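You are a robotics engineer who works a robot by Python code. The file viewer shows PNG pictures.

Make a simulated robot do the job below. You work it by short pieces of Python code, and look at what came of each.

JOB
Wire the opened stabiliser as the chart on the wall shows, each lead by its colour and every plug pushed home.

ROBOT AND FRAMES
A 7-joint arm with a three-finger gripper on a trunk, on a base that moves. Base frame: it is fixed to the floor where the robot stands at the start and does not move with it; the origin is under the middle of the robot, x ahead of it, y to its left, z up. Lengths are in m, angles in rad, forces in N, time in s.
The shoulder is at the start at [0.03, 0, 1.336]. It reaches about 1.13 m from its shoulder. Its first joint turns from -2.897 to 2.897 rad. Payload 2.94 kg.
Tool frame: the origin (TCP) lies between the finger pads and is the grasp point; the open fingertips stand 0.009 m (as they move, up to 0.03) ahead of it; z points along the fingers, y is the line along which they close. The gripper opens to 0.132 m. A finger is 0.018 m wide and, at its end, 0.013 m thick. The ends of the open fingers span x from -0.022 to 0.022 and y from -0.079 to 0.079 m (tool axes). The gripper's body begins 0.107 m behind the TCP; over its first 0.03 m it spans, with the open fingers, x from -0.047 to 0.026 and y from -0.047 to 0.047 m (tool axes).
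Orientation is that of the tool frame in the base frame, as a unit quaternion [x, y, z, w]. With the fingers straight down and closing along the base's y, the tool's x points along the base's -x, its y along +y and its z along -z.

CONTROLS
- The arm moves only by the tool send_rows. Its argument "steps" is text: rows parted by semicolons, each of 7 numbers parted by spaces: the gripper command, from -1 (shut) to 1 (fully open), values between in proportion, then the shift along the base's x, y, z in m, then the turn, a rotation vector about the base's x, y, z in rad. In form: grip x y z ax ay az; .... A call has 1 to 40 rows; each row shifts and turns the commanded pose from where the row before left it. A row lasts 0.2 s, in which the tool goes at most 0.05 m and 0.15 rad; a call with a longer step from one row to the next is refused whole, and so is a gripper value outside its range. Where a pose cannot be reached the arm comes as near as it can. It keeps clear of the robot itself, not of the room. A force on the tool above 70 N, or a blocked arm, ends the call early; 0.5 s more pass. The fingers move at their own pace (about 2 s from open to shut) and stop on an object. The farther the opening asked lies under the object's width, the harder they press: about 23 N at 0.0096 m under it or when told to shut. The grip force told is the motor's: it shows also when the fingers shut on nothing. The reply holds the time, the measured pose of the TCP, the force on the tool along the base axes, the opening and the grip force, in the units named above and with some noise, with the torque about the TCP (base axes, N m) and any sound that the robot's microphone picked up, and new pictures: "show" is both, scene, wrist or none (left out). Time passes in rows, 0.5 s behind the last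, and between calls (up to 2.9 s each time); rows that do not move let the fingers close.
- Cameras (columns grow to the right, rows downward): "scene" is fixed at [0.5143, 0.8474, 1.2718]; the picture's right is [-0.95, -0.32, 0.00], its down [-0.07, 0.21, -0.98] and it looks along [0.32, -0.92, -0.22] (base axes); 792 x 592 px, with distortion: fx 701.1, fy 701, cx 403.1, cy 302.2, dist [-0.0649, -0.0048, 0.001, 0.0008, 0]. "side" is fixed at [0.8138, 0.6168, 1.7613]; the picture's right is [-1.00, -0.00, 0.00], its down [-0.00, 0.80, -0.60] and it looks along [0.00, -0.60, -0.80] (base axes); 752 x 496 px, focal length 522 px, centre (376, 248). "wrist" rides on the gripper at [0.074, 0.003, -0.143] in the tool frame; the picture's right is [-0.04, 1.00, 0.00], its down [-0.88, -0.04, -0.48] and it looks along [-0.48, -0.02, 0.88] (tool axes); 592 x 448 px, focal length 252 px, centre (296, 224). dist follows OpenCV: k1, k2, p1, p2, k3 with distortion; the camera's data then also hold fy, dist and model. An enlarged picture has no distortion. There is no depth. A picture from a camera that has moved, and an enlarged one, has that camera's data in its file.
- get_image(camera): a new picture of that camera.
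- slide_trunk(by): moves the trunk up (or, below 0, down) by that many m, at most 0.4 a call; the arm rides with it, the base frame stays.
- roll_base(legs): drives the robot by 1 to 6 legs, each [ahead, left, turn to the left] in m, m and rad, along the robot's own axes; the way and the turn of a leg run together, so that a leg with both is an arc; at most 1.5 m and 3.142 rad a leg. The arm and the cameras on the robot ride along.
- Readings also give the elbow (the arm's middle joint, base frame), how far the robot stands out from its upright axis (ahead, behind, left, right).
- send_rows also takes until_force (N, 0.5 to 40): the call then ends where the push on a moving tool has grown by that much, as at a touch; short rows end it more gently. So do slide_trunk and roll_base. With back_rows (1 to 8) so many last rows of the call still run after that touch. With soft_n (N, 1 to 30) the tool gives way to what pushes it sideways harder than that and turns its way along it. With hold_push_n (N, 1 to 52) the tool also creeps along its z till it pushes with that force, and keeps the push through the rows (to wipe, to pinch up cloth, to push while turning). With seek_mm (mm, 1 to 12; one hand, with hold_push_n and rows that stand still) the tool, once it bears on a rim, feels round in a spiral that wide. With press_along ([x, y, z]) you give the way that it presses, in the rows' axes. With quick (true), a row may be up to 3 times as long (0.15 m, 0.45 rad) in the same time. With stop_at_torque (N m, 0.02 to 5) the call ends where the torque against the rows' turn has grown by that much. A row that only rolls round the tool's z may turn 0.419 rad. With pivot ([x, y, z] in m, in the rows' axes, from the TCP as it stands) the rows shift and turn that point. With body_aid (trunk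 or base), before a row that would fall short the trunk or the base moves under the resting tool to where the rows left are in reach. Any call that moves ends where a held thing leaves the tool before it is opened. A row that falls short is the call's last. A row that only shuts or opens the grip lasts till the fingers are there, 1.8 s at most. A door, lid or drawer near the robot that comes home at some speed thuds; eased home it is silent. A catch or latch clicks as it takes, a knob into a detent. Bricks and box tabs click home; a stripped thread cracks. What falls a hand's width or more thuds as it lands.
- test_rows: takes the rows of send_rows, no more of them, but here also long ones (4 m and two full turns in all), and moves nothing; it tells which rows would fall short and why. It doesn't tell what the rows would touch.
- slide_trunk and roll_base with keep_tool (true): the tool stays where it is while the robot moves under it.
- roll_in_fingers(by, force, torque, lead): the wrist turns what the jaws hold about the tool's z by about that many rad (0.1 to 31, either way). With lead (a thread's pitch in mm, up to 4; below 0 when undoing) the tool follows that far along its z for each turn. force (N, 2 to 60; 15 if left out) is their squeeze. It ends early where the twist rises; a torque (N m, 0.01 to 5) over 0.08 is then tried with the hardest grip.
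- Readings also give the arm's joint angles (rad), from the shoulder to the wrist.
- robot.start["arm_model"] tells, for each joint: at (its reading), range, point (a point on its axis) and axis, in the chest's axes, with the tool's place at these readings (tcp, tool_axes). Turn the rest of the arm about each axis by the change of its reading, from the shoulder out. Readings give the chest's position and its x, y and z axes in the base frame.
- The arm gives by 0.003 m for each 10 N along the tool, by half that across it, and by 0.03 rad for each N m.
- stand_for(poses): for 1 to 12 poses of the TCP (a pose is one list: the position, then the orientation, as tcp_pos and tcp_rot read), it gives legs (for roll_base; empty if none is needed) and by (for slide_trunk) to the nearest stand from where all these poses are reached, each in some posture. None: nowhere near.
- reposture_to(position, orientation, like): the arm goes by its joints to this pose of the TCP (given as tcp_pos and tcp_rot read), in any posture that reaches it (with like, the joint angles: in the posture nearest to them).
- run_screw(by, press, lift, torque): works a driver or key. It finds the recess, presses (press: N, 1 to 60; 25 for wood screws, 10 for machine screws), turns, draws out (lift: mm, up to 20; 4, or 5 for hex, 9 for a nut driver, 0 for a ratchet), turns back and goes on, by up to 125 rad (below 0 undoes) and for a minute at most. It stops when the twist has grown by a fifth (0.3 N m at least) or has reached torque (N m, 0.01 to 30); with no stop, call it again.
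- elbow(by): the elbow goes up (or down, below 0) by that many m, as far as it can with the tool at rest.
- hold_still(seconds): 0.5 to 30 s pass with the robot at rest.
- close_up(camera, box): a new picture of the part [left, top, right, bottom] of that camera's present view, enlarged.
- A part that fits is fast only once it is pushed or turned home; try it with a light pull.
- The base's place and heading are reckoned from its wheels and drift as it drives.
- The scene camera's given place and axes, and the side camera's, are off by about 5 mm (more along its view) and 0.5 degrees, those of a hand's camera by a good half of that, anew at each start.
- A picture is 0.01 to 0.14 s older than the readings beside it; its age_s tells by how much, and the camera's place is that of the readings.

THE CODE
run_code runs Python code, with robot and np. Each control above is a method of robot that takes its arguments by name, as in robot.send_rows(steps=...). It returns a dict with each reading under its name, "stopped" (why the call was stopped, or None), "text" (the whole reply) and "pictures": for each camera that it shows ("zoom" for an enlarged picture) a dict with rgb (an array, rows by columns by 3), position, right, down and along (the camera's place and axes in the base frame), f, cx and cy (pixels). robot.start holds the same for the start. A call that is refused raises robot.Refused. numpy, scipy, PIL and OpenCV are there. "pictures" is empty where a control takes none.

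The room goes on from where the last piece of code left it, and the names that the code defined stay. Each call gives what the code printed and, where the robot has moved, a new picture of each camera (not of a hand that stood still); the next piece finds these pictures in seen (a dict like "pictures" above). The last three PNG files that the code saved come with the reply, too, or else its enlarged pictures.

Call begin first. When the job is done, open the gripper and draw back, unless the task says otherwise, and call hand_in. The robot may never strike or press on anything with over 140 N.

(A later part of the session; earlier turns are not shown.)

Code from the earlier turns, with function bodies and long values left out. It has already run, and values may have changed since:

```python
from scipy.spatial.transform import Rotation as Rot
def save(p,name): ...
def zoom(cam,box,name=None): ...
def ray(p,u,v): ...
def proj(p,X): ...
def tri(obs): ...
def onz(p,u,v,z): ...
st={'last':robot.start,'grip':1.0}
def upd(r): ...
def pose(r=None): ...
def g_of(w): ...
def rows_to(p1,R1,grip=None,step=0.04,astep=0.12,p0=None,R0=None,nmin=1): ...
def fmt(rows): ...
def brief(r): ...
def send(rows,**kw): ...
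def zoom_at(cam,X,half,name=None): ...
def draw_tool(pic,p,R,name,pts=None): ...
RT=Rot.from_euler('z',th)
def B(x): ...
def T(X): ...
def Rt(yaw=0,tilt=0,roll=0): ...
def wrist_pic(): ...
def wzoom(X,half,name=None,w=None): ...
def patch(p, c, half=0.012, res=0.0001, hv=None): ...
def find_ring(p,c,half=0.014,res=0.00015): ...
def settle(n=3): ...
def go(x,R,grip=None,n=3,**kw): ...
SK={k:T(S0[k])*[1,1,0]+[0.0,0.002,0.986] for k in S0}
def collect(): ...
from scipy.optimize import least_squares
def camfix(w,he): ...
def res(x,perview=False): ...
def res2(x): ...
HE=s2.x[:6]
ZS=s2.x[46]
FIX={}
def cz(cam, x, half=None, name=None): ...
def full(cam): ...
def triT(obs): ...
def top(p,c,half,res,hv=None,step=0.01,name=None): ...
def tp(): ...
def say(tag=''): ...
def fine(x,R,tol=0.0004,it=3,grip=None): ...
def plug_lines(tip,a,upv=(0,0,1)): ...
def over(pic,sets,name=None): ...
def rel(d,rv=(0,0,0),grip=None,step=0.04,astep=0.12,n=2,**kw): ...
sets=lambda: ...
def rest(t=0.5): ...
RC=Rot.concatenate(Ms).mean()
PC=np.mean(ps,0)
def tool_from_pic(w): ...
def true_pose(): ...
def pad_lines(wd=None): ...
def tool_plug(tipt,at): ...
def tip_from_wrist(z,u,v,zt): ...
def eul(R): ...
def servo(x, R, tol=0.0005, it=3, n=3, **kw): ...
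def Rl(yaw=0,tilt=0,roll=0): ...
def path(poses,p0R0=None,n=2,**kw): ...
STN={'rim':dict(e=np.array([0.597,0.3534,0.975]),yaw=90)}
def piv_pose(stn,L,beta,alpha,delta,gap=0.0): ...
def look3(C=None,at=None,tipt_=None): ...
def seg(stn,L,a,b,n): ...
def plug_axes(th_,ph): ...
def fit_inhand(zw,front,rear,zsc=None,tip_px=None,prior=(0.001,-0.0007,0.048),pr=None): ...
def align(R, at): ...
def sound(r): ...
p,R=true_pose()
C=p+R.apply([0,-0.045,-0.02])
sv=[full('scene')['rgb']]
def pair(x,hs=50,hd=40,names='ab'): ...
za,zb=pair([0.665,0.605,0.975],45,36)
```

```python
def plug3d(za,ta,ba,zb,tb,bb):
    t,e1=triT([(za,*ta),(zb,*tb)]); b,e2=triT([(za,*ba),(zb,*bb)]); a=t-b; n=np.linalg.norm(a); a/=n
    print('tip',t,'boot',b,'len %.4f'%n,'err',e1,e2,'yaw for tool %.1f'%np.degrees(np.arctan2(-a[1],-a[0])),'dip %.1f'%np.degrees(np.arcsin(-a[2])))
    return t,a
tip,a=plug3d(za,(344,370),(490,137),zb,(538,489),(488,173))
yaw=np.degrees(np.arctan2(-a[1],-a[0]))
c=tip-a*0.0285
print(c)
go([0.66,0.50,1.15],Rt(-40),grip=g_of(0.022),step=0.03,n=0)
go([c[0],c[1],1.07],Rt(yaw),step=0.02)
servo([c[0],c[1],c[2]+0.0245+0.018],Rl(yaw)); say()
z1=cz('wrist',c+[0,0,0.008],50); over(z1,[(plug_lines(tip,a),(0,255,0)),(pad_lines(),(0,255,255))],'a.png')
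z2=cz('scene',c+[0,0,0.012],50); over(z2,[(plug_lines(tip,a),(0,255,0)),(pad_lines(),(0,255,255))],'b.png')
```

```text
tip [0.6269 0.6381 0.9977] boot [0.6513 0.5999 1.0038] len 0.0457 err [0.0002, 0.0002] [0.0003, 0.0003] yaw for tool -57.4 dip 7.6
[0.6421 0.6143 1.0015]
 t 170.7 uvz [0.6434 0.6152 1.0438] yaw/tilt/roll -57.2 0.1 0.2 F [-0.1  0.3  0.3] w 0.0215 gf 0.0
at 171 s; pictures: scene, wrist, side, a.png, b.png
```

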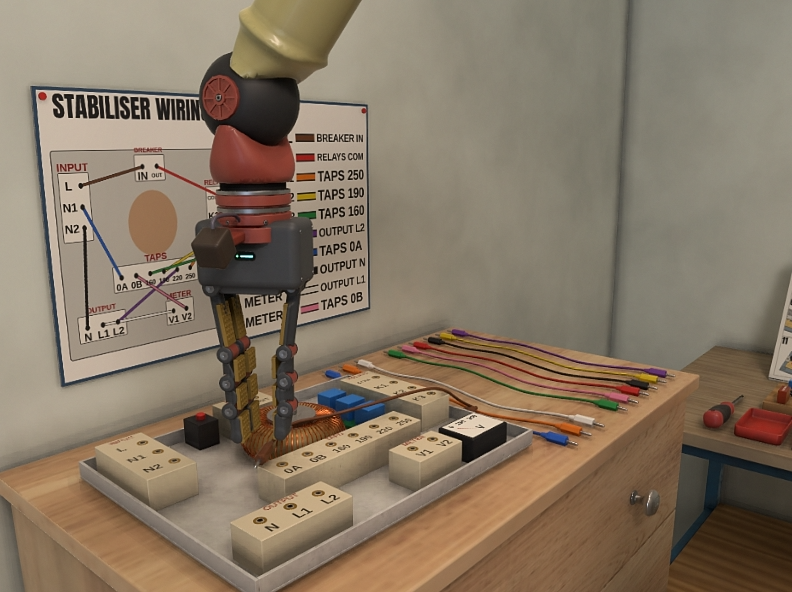

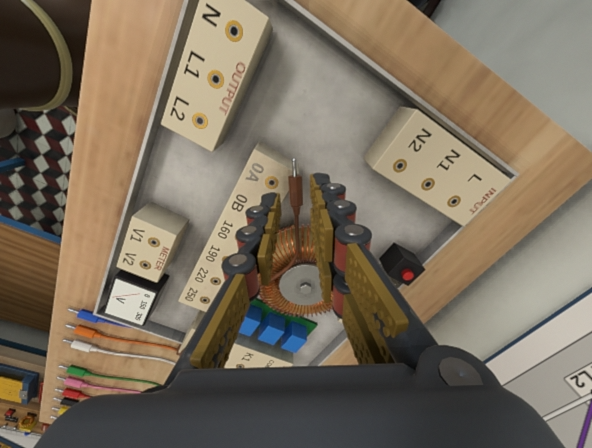

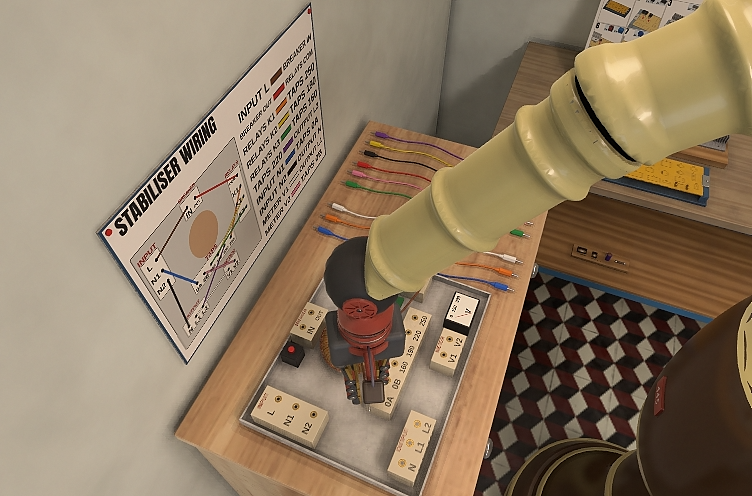

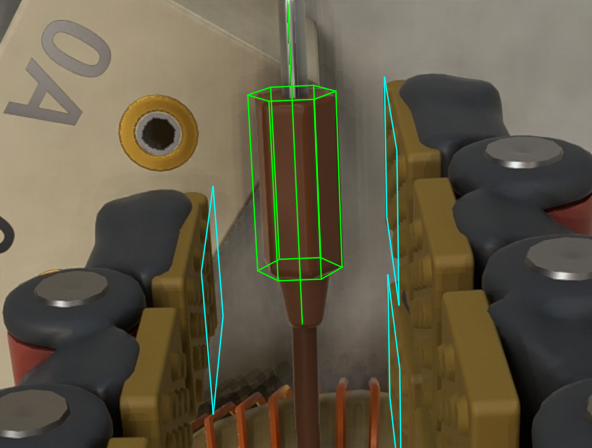

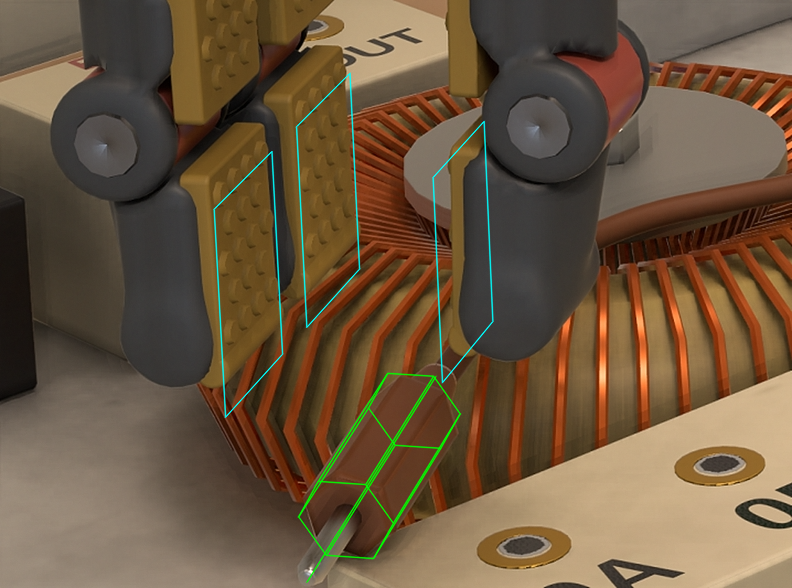

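```python
ZTIP=0.0275; PIV=np.array([0.001,0,0.023])
def plug_lines(tip,a,upv=(0,0,1)):
    a=np.asarray(a,float);a=a/np.linalg.norm(a); b=np.cross(a,upv)
    if np.linalg.norm(b)<0.1: b=np.cross(a,[1,0,0])
    b/=np.linalg.norm(b); c=np.cross(b,a); L=[]
    def ring(s,r): return [tip-a*s+r*(np.cos(t)*b+np.sin(t)*c) for t in np.arange(7)*np.pi/3]
    r1,r2=ring(0.014,0.00577),ring(0.038,0.00577)
    return [r1,r2]+[[r1[i],r2[i]] for i in range(6)]+[[tip,tip-a*0.046]]
c=tip-a*0.0295
servo([c[0],c[1],c[2]+0.0225],Rl(yaw),step=0.005,it=2); say()
send([[g_of(0.0055),0,0,0,0,0,0]]*5); say()
rel([0,0,0.03],step=0.01); say()
p,R=true_pose()
z1=cz('wrist',p+R.apply([0.005,0,0.023]),60,'a.png')
zd=cz('side',[0.70,0.66,0.994],62); top(zd,[0.70,0.66,ZS],0.10,0.0003,0.06,name='b.png')
```

```text
t 173.1 uvz [0.643  0.6144 1.023 ] yaw/tilt/roll -57.4 0.2 -0.0 F [0.  0.3 0.2] w 0.0215 gf 0.1 
 t 174.9 uvz [0.642  0.6161 1.0229] yaw/tilt/roll -57.4 0.1 -0.1 F [ 0.   0.  -0.3] w 0.0108 gf 12.2 
 t 176.4 uvz [0.6419 0.6153 1.0532] yaw/tilt/roll -57.4 0.1 -0.1 F [-0.2  0.1  0.3] w 0.0108 gf 11.4
at 176 s; pictures: scene, wrist, side, a.png, b.png
```

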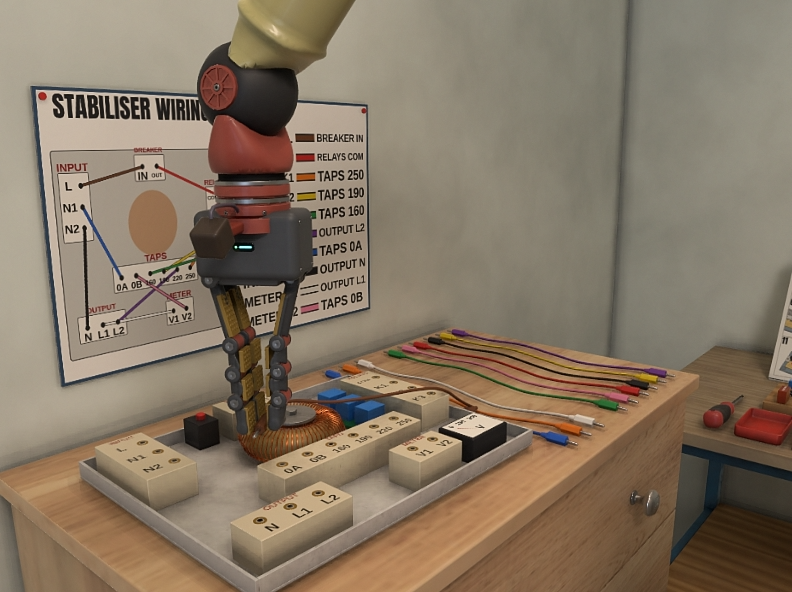

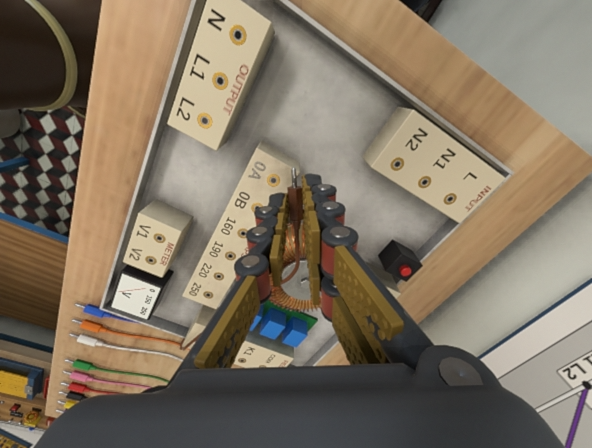

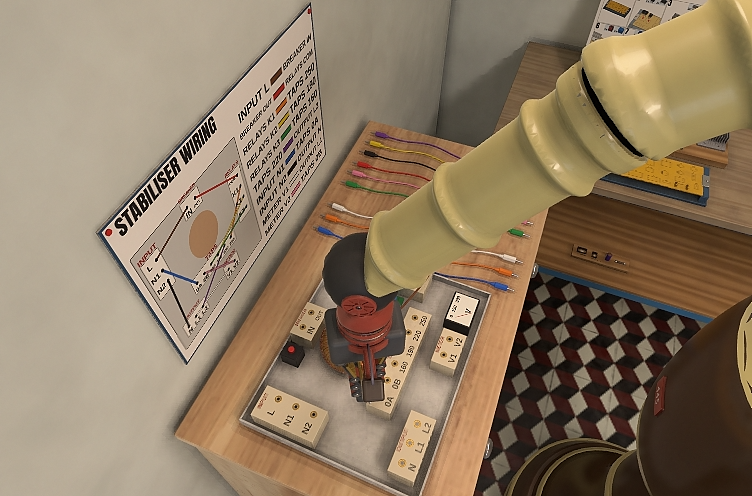

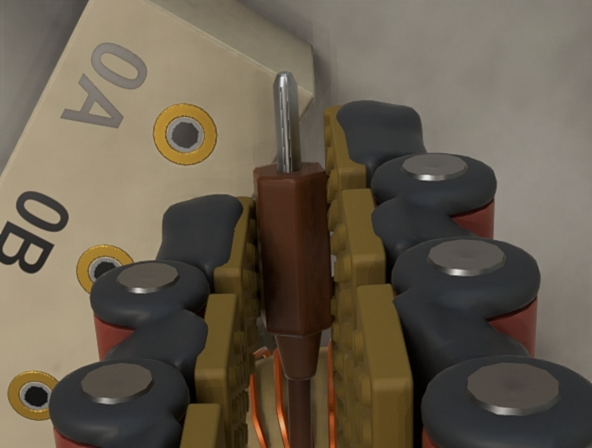

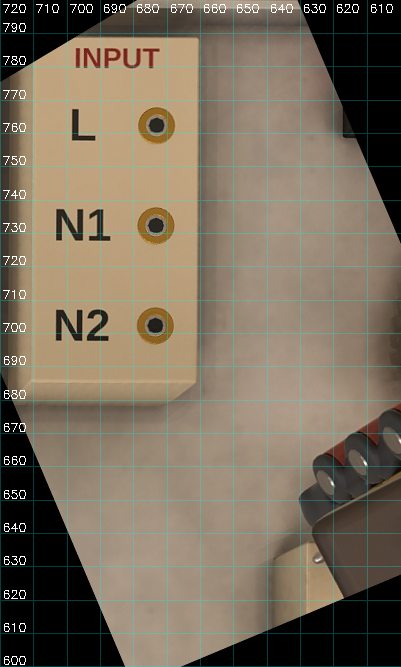

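```python
def do_pivot(stn,th0=0.0,L=0.0255,verbose=True,a_end=0.0):
    # in-hand angle, hand tilt, depth of the tip under the edge, gap
    prof=np.array([(0,50,0.0036,0),(15,45,0.0038,0),(35,37,0.0048,0),(64,22,0.0065,0),(82,8,0.0065,0.0008),(90,0,0.0065,0.001)])
    f=lambda t:np.array([np.interp(t,prof[:,0],prof[:,i]) for i in (1,2,3)])
    def P(t,dd=None,gap=None):
        al,de,ga=f(t); return piv_pose(stn,L,t+al,al,de if dd is None else dd,ga if gap is None else gap)
    r=None
    servo(*P(th0,-0.008,0.004),step=0.008,astep=0.08,it=1)
    servo(*P(th0,None,0.0025),step=0.003,it=2,tol=0.0008)
    if verbose: say('start')
    cuts=[t for t in (15,40,66,90) if t>th0+4]; t0=th0; pre=[P(th0,None,0.001)]
    for t1 in cuts:
        n=max(3,int((t1-t0)/3)); true_pose()
        r=path(pre+[P(t) for t in np.linspace(t0,t1,n+1)[1:]]); pre=[]; t0=t1
        F=T(r.get('mean force',r['ft_force']))
        if verbose: say('pivot %d'%t1)
        if r['stopped'] or np.linalg.norm(F)>14: print('ABORT',r['stopped']); return False
    return True
STN['inp']=dict(e=np.array([0.715,0.6608,0.9935]),yaw=-90)
print(tip_from_wrist(z1,285,71,0.0265))
stn=STN['inp']
p1,R1=piv_pose(stn,0.0265,55,48,-0.03,0.004)
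print(robot.test_rows(steps=fmt(rows_to(B(p1),RT*R1)))['text'])
go([0.70,0.63,1.07],Rt(-90),step=0.015,n=0)
go(p1,RT*R1,step=0.015,astep=0.08); say(); print(st['last']['joint angles'])
ok=do_pivot(stn,7,0.0265)
if ok:
    send([[-1,0,0,0,0,0,0]]*3); rel([0,-0.003,0.03],step=0.01); say()
p,R=true_pose(); zs=look3(p+[0,0,-0.04])
```

```text
[ 0.0273 -0.0004  0.0265]
every row is in reach
 t 180.9 uvz [0.7168 0.6559 1.0612] yaw/tilt/roll -90.3 48.0 0.5 F [-0.2 -0.2 -0.2] w 0.0108 gf 10.9 
[-0.571, 1.098, 0.239, 0.862, -0.679, 1.497, 2.402]
start t 183.9 uvz [0.715  0.6581 1.0269] yaw/tilt/roll -89.3 47.7 -0.3 F [ 0.4  0.1 -0.4] w 0.0108 gf 11.4 
pivot 15 t 185.2 uvz [0.7163 0.6594 1.0284] yaw/tilt/roll -90.3 45.4 -0.2 F [-0.3 -2.2  0.1] w 0.0108 gf 10.7 
pivot 40 t 187.4 uvz [0.7159 0.6662 1.033 ] yaw/tilt/roll -90.2 34.1 0.6 F [0.  0.1 0. ] w 0.0105 gf 10.4 
pivot 66 t 189.6 uvz [0.7142 0.6649 1.0337] yaw/tilt/roll -90.0 20.2 0.0 F [-0.2  0.2 -0.6] w 0.0105 gf 10.0 
pivot 90 t 191.7 uvz [0.7151 0.6594 1.0348] yaw/tilt/roll -89.8 -0.1 -0.3 F [-0.1  0.3 -0.4] w 0.0105 gf 9.9 
 t 193.9 uvz [0.7148 0.6555 1.0649] yaw/tilt/roll -89.7 -0.1 -0.5 F [0.2 0.  0.4] w 0.0103 gf 22.4
at 194 s; pictures: scene, wrist, side, a.png, b.png, c.png
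```

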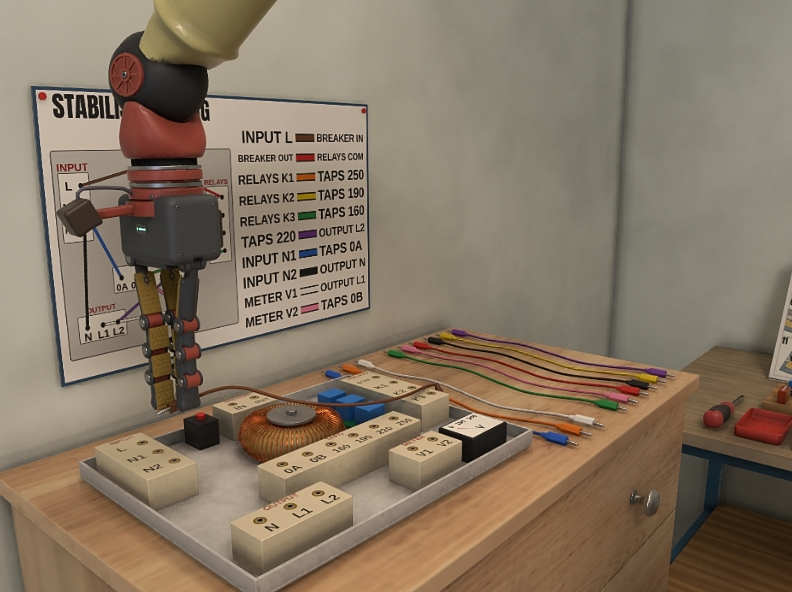

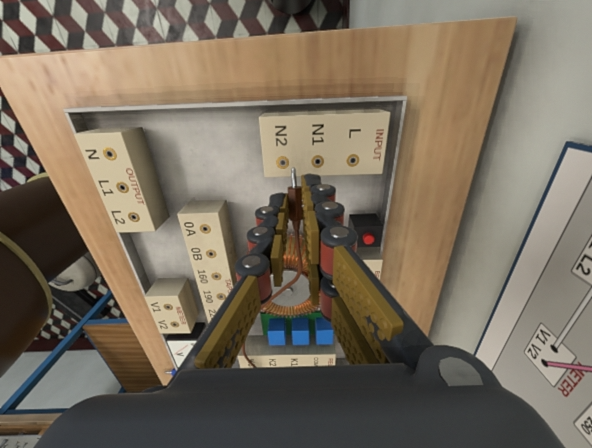

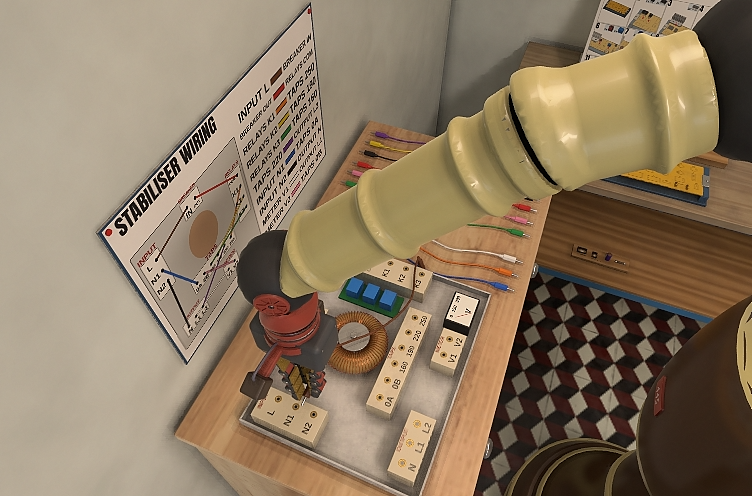

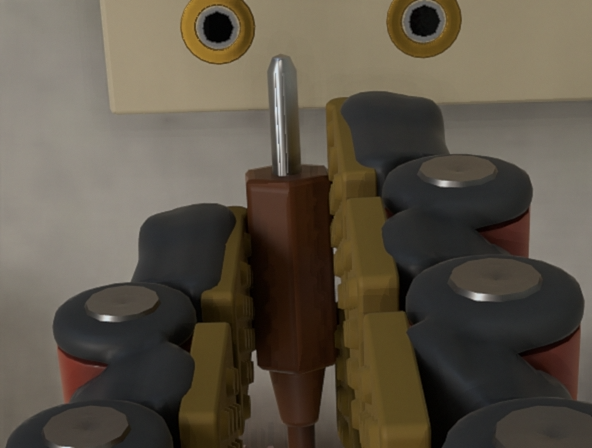

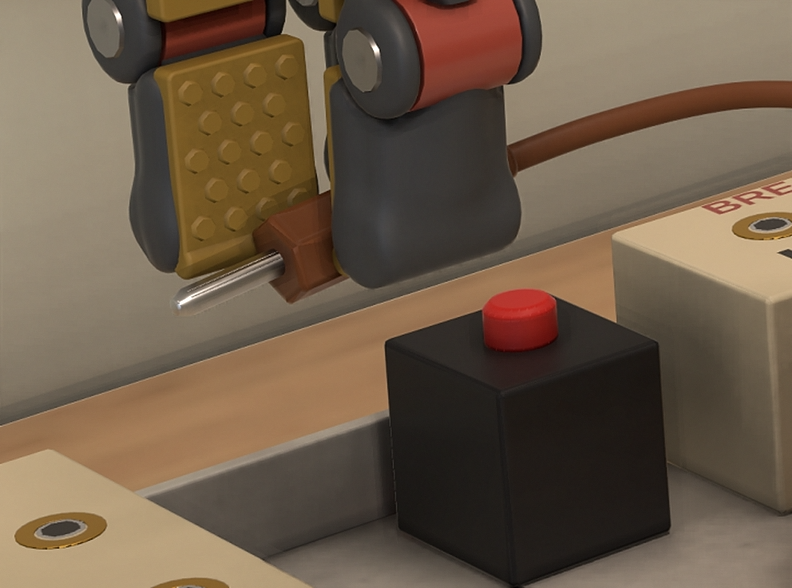

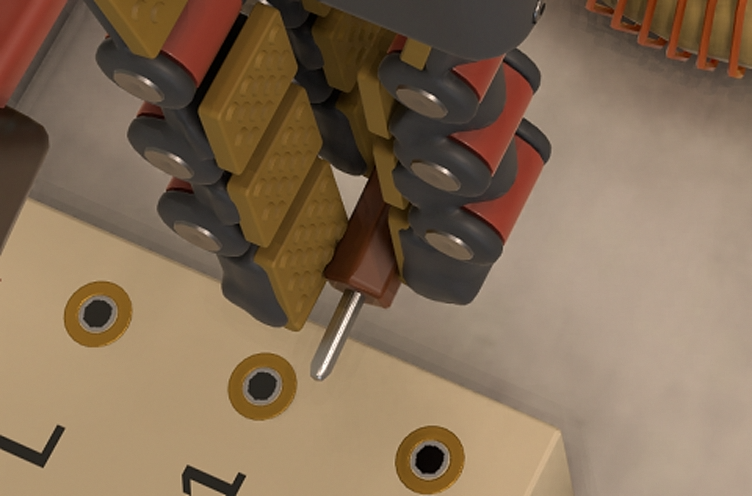

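```python
def to_tool(x):
    p,R=st['true']; return R.inv().apply(np.asarray(x)-p)
t,e=triT([(zs[1],175,305),(zs[2],317,379)]); print(to_tool(t),e)
t2,e=triT([(zs[0],282,54),(zs[1],175,305)]); print(to_tool(t2),e)
b,e=triT([(zs[0],299,425),(zs[1],513,158)]); print(to_tool(b),e,np.linalg.norm(b-t))
d=to_tool(t)-to_tool(b); th0=np.degrees(np.arctan2(d[2],d[0])); print(th0)
tipt=to_tool(t); at=d/np.linalg.norm(d)
send([[g_of(0.006),0,0,0,0,0,0]]*3); say()
R1=Rl(-90,50)
goal=np.array([0.715,0.6608-0.003,0.9935+0.012])
go(goal-R1.apply(tipt),RT*R1,step=0.01,astep=0.08)
goal[2]=0.9935-0.006
servo(goal-R1.apply(tipt),R1,step=0.004,it=2); say()
EDGE=[[np.array([0.685,0.661,0.9935]),np.array([0.789,0.6605,0.9935])]]
zs=look3(goal+[0,-0.005,0.01])
for z,n in zip(zs,'abc'): over(z,[(EDGE,(255,0,255)),(tool_plug(tipt,at),(0,255,0))],n+'.png')
```

```text
[ 0.028  -0.0021  0.0251] [0.0, 0.0]
[ 0.0275 -0.0006  0.0257] [0.0003, 0.0003]
[-0.0188 -0.0005  0.02  ] [0.0001, 0.0001] 0.047133285050300386
6.108199976993115
 t 194.7 uvz [0.7146 0.6553 1.0658] yaw/tilt/roll -89.7 0.3 -0.1 F [ 0.1 -0.4 -0.3] w 0.0104 gf 9.7 
 t 199.3 uvz [0.7168 0.6607 1.0249] yaw/tilt/roll -90.2 50.0 0.2 F [ 0.3 -0.3 -0. ] w 0.0104 gf 10.2
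at 199 s; pictures: scene, wrist, side, a.png, b.png, c.png
```

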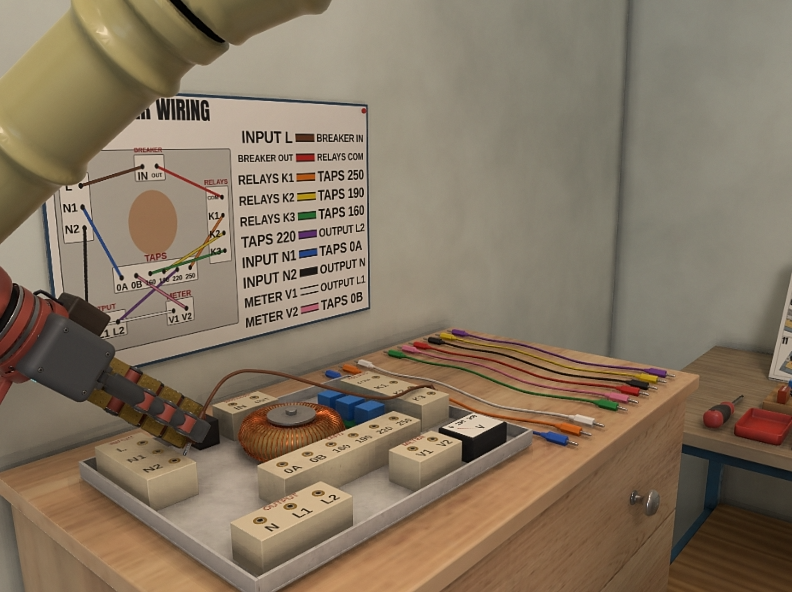

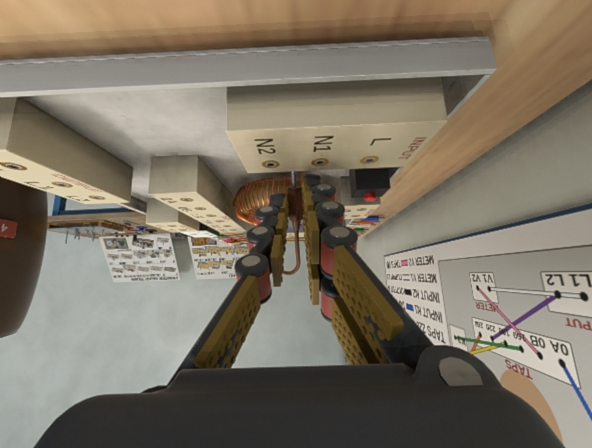

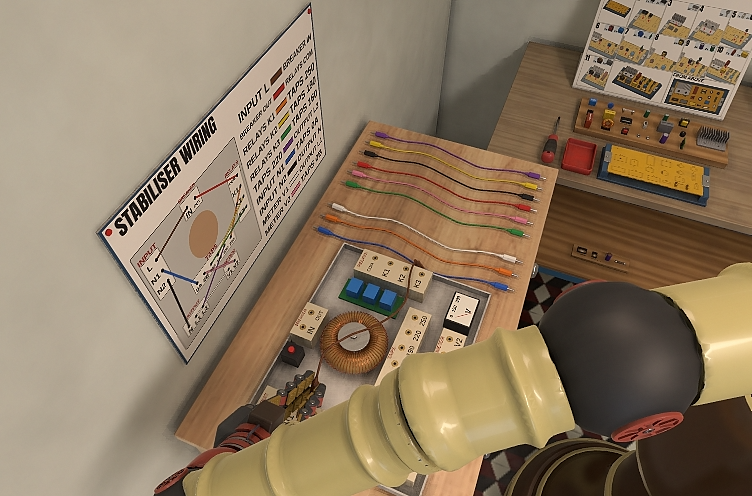

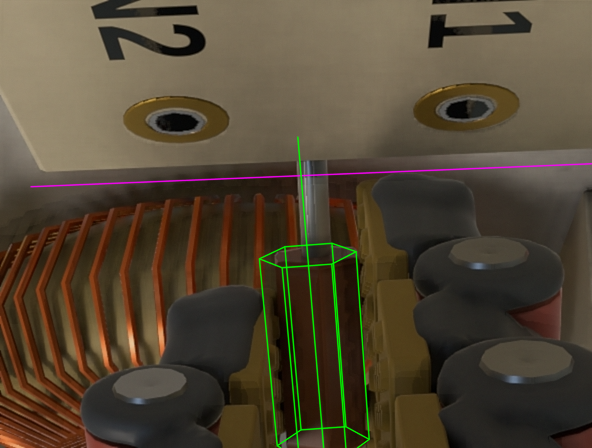

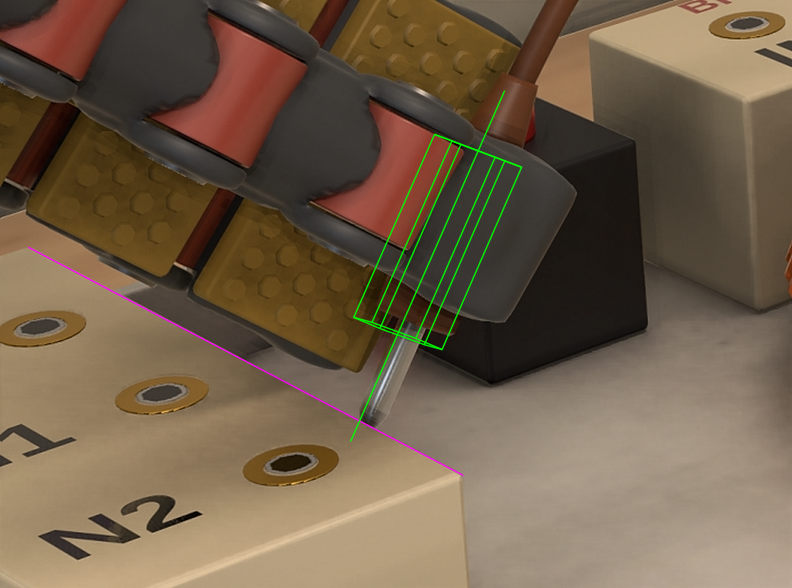

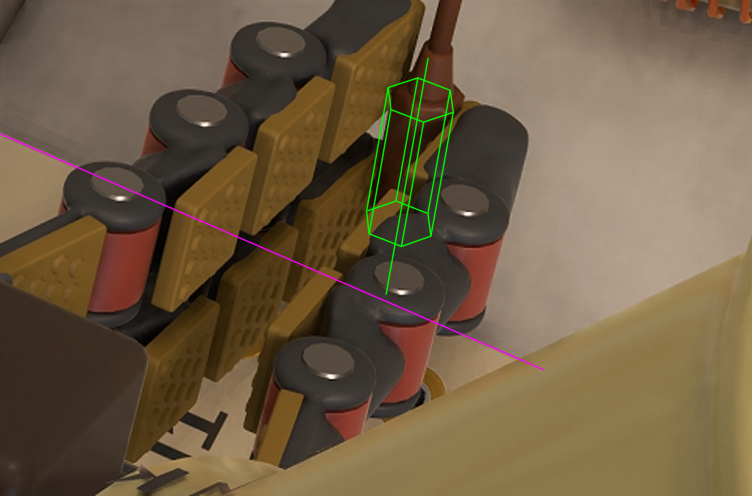

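```python
USED=set()
st['corr']=(np.zeros(3),Rot.identity())
def locate(nmax=6,verbose=True):
    w=wrist_pic(); wc=camfix(w,HE); p,R=tool_from_pic(w); pt=T(p)
    cand=[]
    for k in SK:
        if k in USED: continue
        u,v=proj(wc,B(SK[k])); d=B(SK[k])-wc['position']
        if d@wc['along']>0.05 and 12<u<580 and 12<v<360: cand.append((np.linalg.norm(d),k,np.array([u,v])))
    cand.sort(key=lambda c:c[0]); obs={}; tried=0
    while cand and len(obs)<nmax and tried<nmax+3:
        if obs and len(obs)%2==1:
            cand.sort(key=lambda c:-min(np.linalg.norm(SK[c[1]]-SK[o]) for o in obs)+c[0])
        else: cand.sort(key=lambda c:c[0])
        u,v=cand[0][2]; z=camfix(wzoom(B(SK[cand[0][1]]),50,None,w),HE); tried+=1
        keep=[]
        for j,c_ in enumerate(cand):
            uv=proj(z,B(SK[c_[1]]))
            if j==0 or (60<uv[0]<530 and 50<uv[1]<400):
                f=find_ring(z,SK[c_[1]],half=0.016)
                if f is not None and np.linalg.norm(f-SK[c_[1]])<0.011: obs[c_[1]]=proj(wc,B(f))
            else: keep.append(c_)
        cand=keep
    C0=B(pt+(RT.inv()*R).apply([0,0,0.03]))
    def moved(x):
        dR=Rot.from_rotvec(x[3:]); o=dict(wc); o['position']=C0+dR.apply(wc['position']-C0)+x[:3]
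        for a_ in ('right','down','along'): o[a_]=dR.apply(wc[a_])
        return o
    def f(x):
        o=moved(x); return np.concatenate([(proj(o,B(SK[k]))-uv)/0.15 for k,uv in obs.items()]+[x[:3]/0.002,x[3:]/0.004])
    s=least_squares(f,np.zeros(6),x_scale=0.001,loss='soft_l1',f_scale=2.0); dR=Rot.from_rotvec(s.x[3:])
    p2=C0+dR.apply(p-C0)+s.x[:3]
    st['corr']=(T(p2-p),Rot.from_rotvec(T(s.x[3:])))
    st['true']=(T(p2),RT.inv()*dR*R); st['w']=w
    if verbose: print('locate',len(obs),'d mm',np.round(T(s.x[:3])*1000,1),'rot deg',np.round(np.degrees(T(s.x[3:])),2),'rms %.2f'%np.sqrt(np.mean(s.fun**2)))
    return st['true']
def true_pose():
    w=wrist_pic(); p,R=tool_from_pic(w); dp,dR=st['corr']; st['true']=(T(p)+dp,dR*RT.inv()*R); st['w']=w; return st['true']
def wfix(z):
    # wrist picture with the located pose
    p,R=st['true']; M=(RT*R*RC).as_matrix(); o=dict(z); o['position']=B(p)+(RT*R).apply(PC); o['right'],o['down'],o['along']=M.T
    return camfix(o,HE)
def cz(cam,x,half=None,name=None):
    if cam=='wrist': z=wfix(wzoom(B(x),half or 50,None,st['w']))
    else: z=camfix(zoom_at(cam,B(x),half or 66),FIX[cam])
    if name: save(z,name)
    return z
locate()
zs=look3(goal+[0,-0.005,0.01])
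tipt[1]=-0.0008
for z,n in zip(zs,'abc'): over(z,[(EDGE,(255,0,255)),(tool_plug(tipt,at),(0,255,0)),(pad_lines(),(0,255,255))],n+'.png')
p,R=st['true']; print(p+R.apply(tipt)-goal)
```

```text
locate 4 d mm [-1.1 -1.5  1.2] rot deg [ 0.01 -0.08 -0.12] rms 0.36
[ 0.0006 -0.0012  0.0013]
at 199 s; pictures: a.png, b.png, c.png
```

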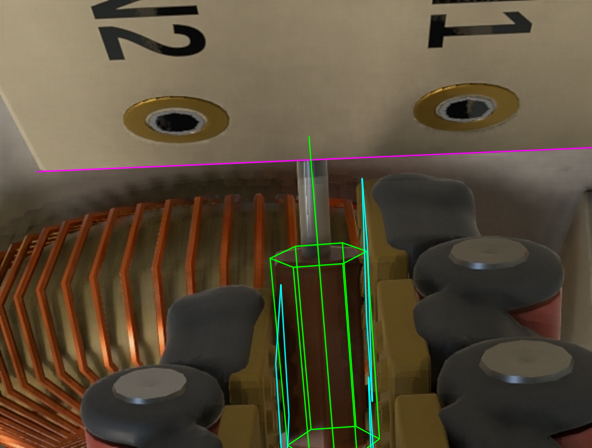

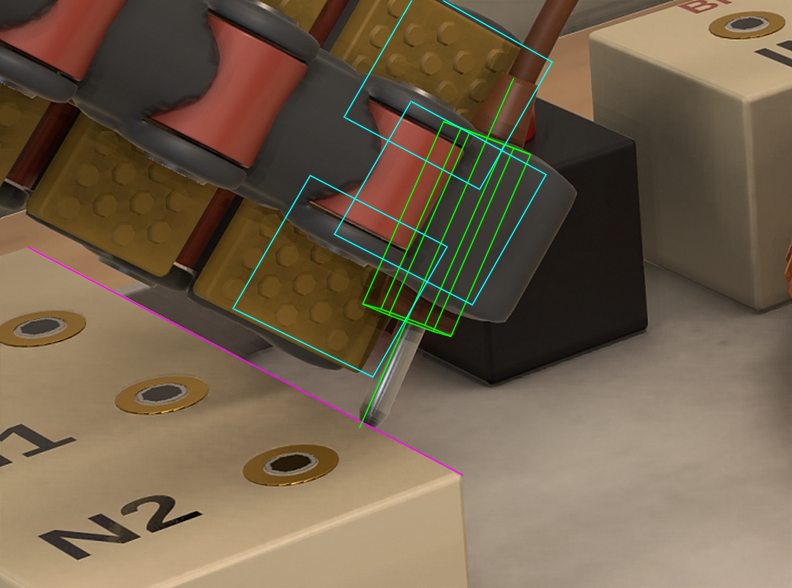

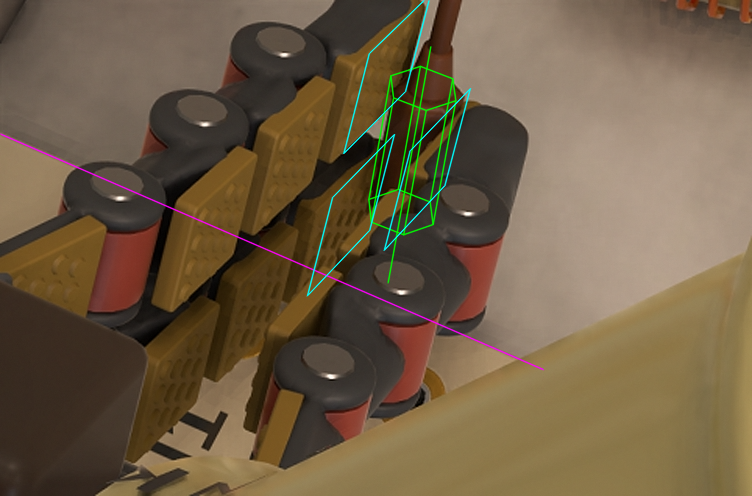

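```python
def Fnow(): 
    r=st['last']; return T(r.get('mean force',r['ft_force']))
def do_pivot(stn,tipt,at,verbose=True,deep=0.0,skip=False):
    global PIV
    s_=(tipt[0]-0.001)/at[0] if at[0]>0.6 else 0.0265
    PIV=tipt-at*s_; L=s_-0.0017; th0=np.degrees(np.arctan2(at[2],at[0]))
    prof=np.array([(-10,54,0.0043,0),(0,50,0.0043,0),(15,45,0.0047,0),(35,37,0.0055,0),(64,22,0.0065,0),(82,8,0.0065,0.0008),(90,0,0.0065,0.001)])
    f=lambda t:np.array([np.interp(t,prof[:,0],prof[:,i]) for i in (1,2,3)])
    def P(t,dd=None,gap=None):
        al,de,ga=f(t); return piv_pose(stn,L,t+al,al,de+deep if dd is None else dd,ga if gap is None else gap)
    if not skip: servo(*P(th0,-0.007,0.004),step=0.008,astep=0.08,it=1)
    locate()
    servo(*P(th0,None,0.0025),step=0.003,it=2,tol=0.0008)
    if verbose: print('start err',np.round((st['true'][0]-P(th0,None,0.0025)[0])*1000,1),'F',np.round(Fnow(),1))
    cuts=[t for t in (18,40,66,90) if t>th0+6]; t0=th0; pre=[P(th0,None,0.001)]
    for t1 in cuts:
        n=max(3,int((t1-t0)/3))
        r=path(pre+[P(t) for t in np.linspace(t0,t1,n+1)[1:]]); pre=[]; t0=t1
        F=Fnow()
        if t1==40: locate(4,False)
        else: true_pose()
        if verbose: print('pivot',t1,'err',np.round((st['true'][0]-P(t1)[0])*1000,1),'F',np.round(F,1),'w',r['grip_width'])
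        if r['stopped'] or np.linalg.norm(F)>14 or (t1 in(40,) and np.linalg.norm(F[:2])<0.7): print('ABORT',r['stopped']); return False
    return True
ok=do_pivot(stn,tipt,at,skip=True)
if ok:
    send([[-1,0,0,0,0,0,0]]*3); rel([0,-0.003,0.03],step=0.01); say()
p,R=true_pose(); zs=look3(p+[0,0,-0.04])
```

```text
locate 3 d mm [-1.1 -1.5  1.2] rot deg [ 0.01 -0.07 -0.14] rms 0.40
start err [-0.3 -0.4  0.1] F [-0.   0.  -0.3]
pivot 18 err [ 0.6 -1.9 -0.6] F [-0.3 -5.7 -0.2] w 0.0103
pivot 40 err [ 0.2  1.7 -1. ] F [ 0.  -2.7 -0.2] w 0.0103
pivot 66 err [-2.7 -0.5  2.3] F [ 0.4 -2.1 -0.2] w 0.0103
pivot 90 err [ 1.3 -0.5 -1.1] F [-0.7 -3.3  3.2] w 0.0103
 t 211.2 uvz [0.7169 0.658  1.0623] yaw/tilt/roll -90.1 -0.7 0.0 F [-0.1 -0.2 -0.3] w 0.0103 gf 23.0
at 211 s; pictures: scene, wrist, side, a.png, b.png, c.png
```

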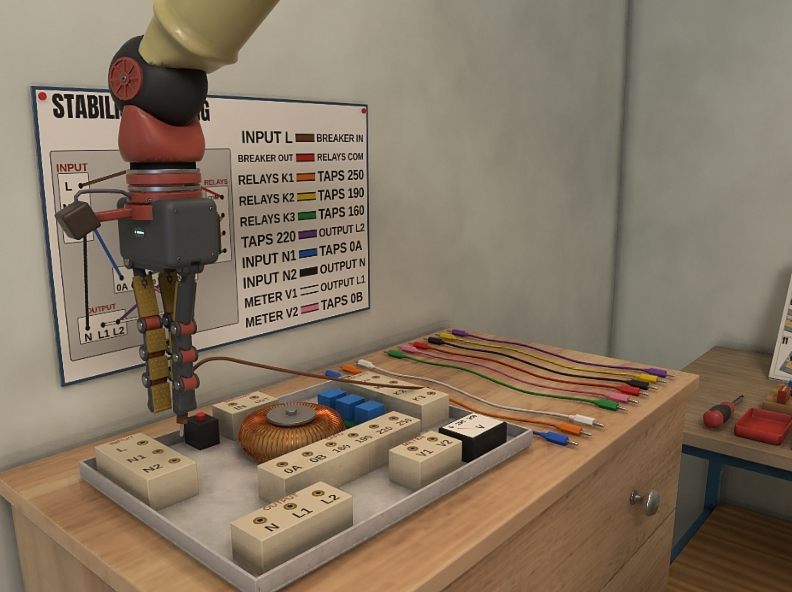

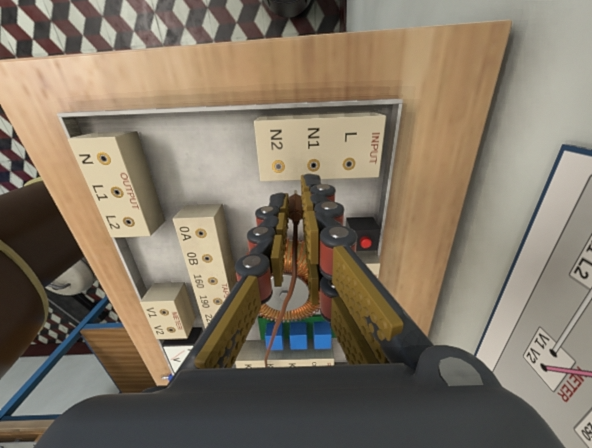

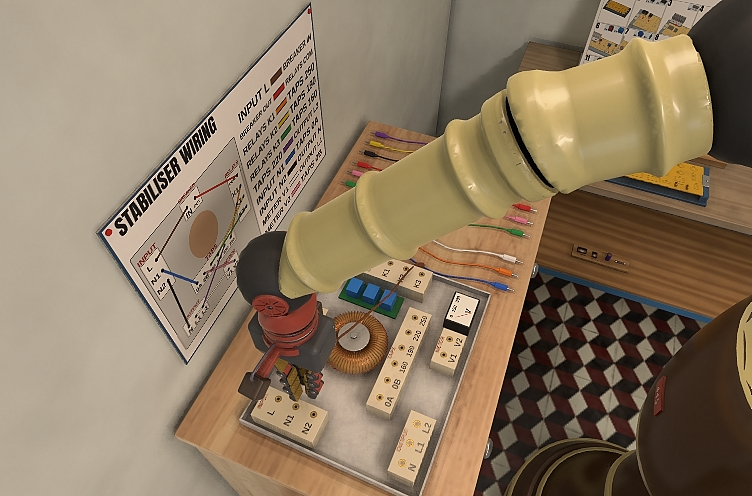

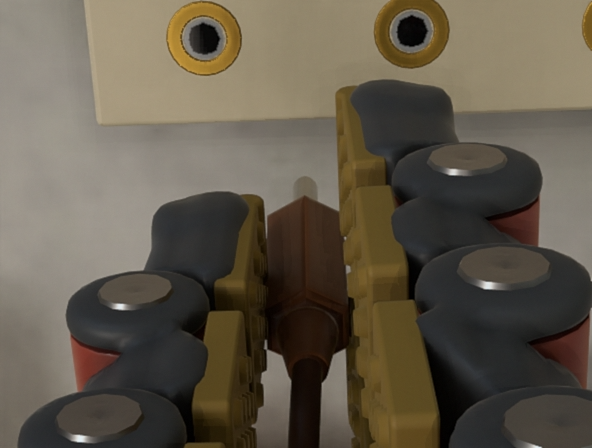

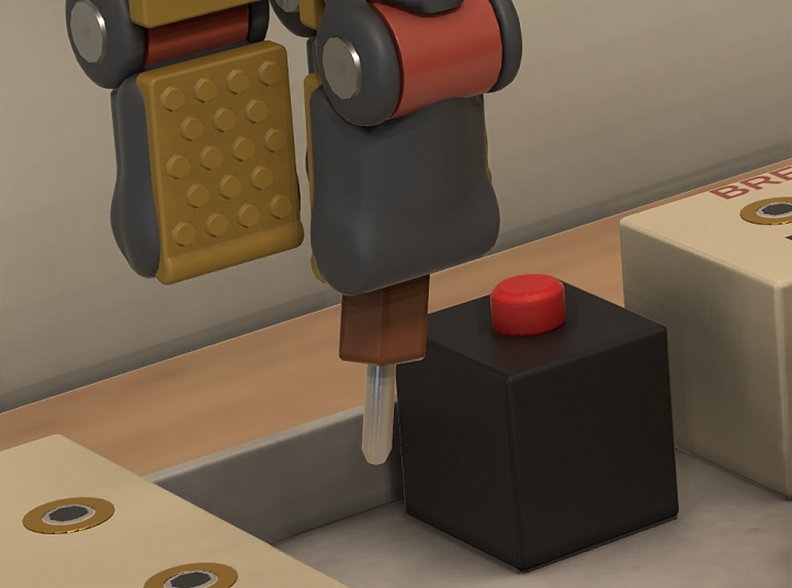

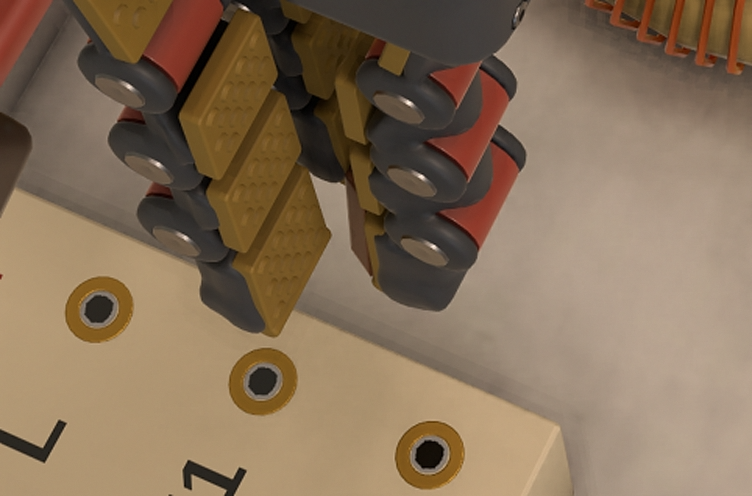

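```python
def fit_inhand(zw,front,rear,zsc=None,tip_px=None,prior=(0.001,-0.0007,0.05),pr=None):
    p,R=pr or st['true']
    def f(x):
        a,ex=plug_axes(x[3],x[4]); W=lambda v:B(p+R.apply(v)); out=[]
        if front is not None: out.append((proj(zw,W(x[:3]-a*0.0142+ex*0.0056))-front)/2)
        if rear is not None: out.append((proj(zw,W(x[:3]-a*0.0378+ex*0.0056))-rear)/2)
        if zsc is not None: out.append((proj(zsc,W(x[:3]))-tip_px)/4)
        out.append((x[:3]-prior)/[0.005,0.002,0.003]); out.append(x[3:]/[0.3,0.04])
        return np.concatenate(out)
    s=least_squares(f,np.r_[prior,0,0],x_scale=[.001,.001,.001,.02,.02])
    print('tip',s.x[:3],'angles',np.degrees(s.x[3:]),'res',np.round(s.fun[:-5],1))
    return s.x[:3],plug_axes(*s.x[3:])[0]
locate(); zs[0]=wfix(zs[0])
tipt,at=fit_inhand(zs[0],(303,196),(304,291),zs[1],(377,464))
def hover(k,yaw,tipt,at,h=0.004,pre=0.025):
    Ri=align(Rl(yaw),at)
    go(SK[k]+[0,0,pre]-Ri.apply(tipt),RT*Ri,step=0.015,astep=0.1,n=3)
    locate()
    servo(SK[k]+[0,0,h]-Ri.apply(tipt),Ri,step=0.005,it=2,tol=0.0007)
    p,R=st['true']; print('tip err mm',np.round((p+R.apply(tipt)-SK[k])*1000,1),'F',np.round(Fnow(),1))
def show_hover(k,tipt,at):
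    zs=[cz('wrist',SK[k]+[0,0,0.008],50),cz('scene',SK[k]+[0,0,0.008],45)]
    ims=[over(z,[(tool_plug(tipt,at),(0,255,0)),([[SK[k],SK[k]+[0,0,0.006]]],(255,0,255))]) for z in zs]
    save(np.hstack([ims[0][:,100:500],ims[1][70:518,150:650]]),'a.png'); return zs
rel([0,0,0.02],step=0.01,n=0)
hover('IN',-90,tipt,at); zs=show_hover('IN',tipt,at)
```

```text
locate 6 d mm [-0.4  0.9  0.2] rot deg [ 0.01 -0.02  0.01] rms 0.19
tip [-0.0004 -0.0005  0.0537] angles [6.714  0.0423] res [-0.1 -0.1  0.   0.   0.1 -0.3]
locate 6 d mm [-1.  -1.4  0.1] rot deg [-0.    0.03 -0.05] rms 0.22
tip err mm [ 1.4 -1.   5.7] F [ 0.1  0.  -0.4]
at 217 s; pictures: scene, wrist, side, a.png
```

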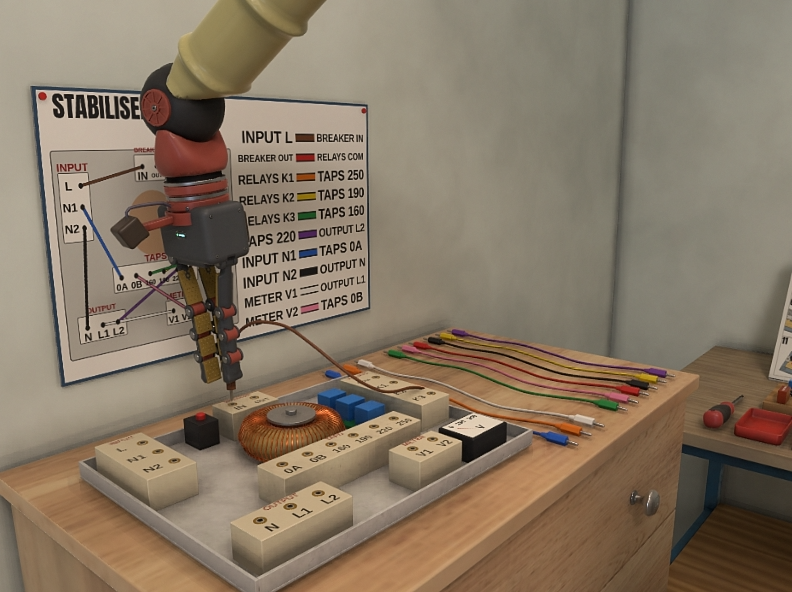

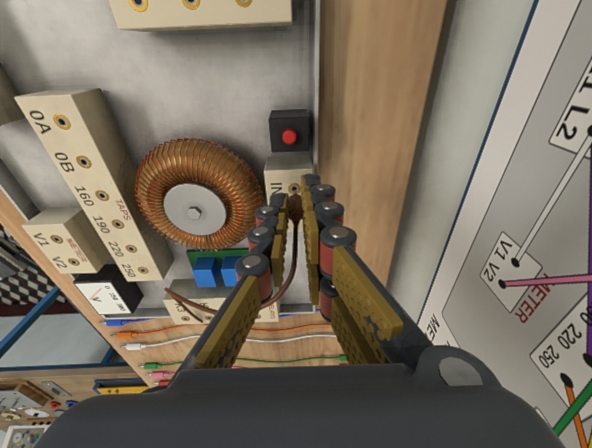

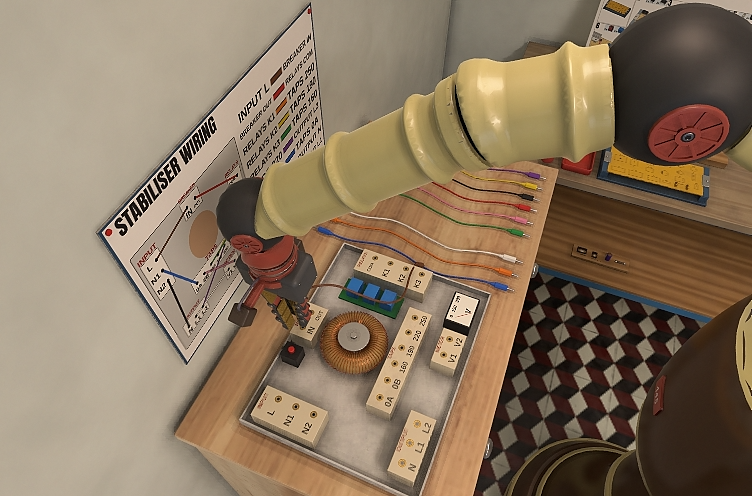

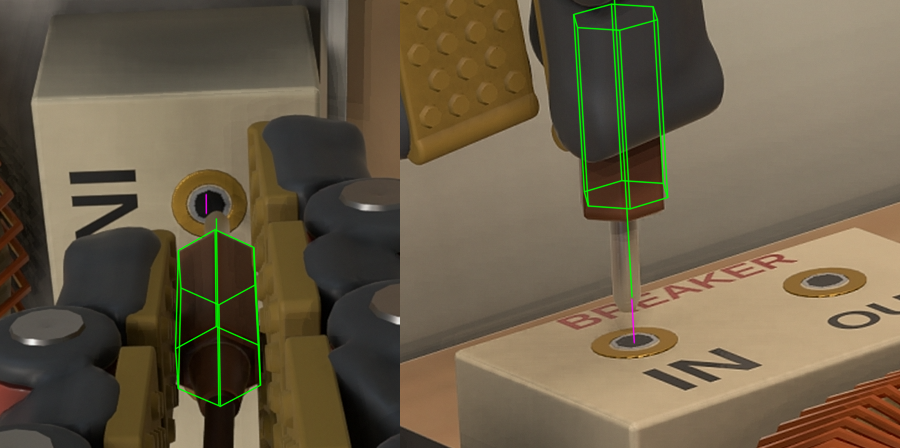

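```python
def insert(k,tipt,d=(0,0),first=0.008):
    snd=[]; z0=tp()[0][2]
    r=rel([d[0],d[1],-0.002],step=0.002,n=2)
    r=rel([0,0,-first+0.002],step=0.0015,n=2); F=Fnow(); snd+=sound(r); print('in',round((z0-tp()[0][2])*1000,1),np.round(F,1),r['stopped'])
    if F[2]>4.5: print('ON THE RIM?'); return False
    for i in range(10):
        lat=np.clip(F[:2]*0.00012,-0.0006,0.0006) if np.hypot(*F[:2])>1.5 else np.zeros(2)
        r=rel([*lat,-0.004 if F[2]<5 else -0.0025],step=0.001,n=2); F=Fnow(); snd+=sound(r)
        print('  ',round((z0-tp()[0][2])*1000,1),np.round(F,1),r['stopped'] or '',sound(r) or '')
        if F[2]>16 or np.hypot(*F[:2])>10 or r['stopped'] or (snd and F[2]>13): break
    p,R=true_pose(); print('tip now',np.round((p+R.apply(tipt)-SK[k])*1000,1),snd)
    return bool(snd)
def unload(target=0.0):
    for i in range(4):
        F=Fnow()
        if abs(F[2]-target)<1.0: break
        rel([0,0,np.clip((F[2]-target)*0.00033,-0.002,0.005)],step=0.002,n=3)
    print('unloaded F',np.round(Fnow(),1),tp()[0])
ok=insert('IN',tipt,(-0.0013,0))
if ok:
    unload()
    for i in range(3):
        rel([0,0,0.0005],n=4); print('pull',np.round(Fnow(),1),tp()[0],sound(st['last']))
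z2=cz('scene',SK['IN']+[0,0,0.008],45,'a.png')
```

```text
in 7.5 [ 1.  -0.6  1.5] None
   10.1 [ 1.8 -2.1  2.2]  
   11.7 [-0.2 -0.1  7. ]  
   13.1 [-1.7 -0.7  9.1]  
   16.5 [-0.9 -0.6  7.9]  ['heard: snap']
   17.7 [-1.9 -0.2 10.9]  
   17.8 [-1.7  0.3 14.3]  
tip now [ -0.2  -0.9 -13.6] ['heard: snap']
unloaded F [ 1.5  2.1 -0.1] [0.786  0.5571 1.0333]
pull [ 2.8  2.2 -0.1] [0.786  0.5571 1.0333] []
pull [ 3.8  2.7 -2.2] [0.7859 0.557  1.0333] []
pull [ 3.8  2.8 -2.3] [0.7859 0.5569 1.0334] []
at 233 s; pictures: scene, wrist, side, a.png
```

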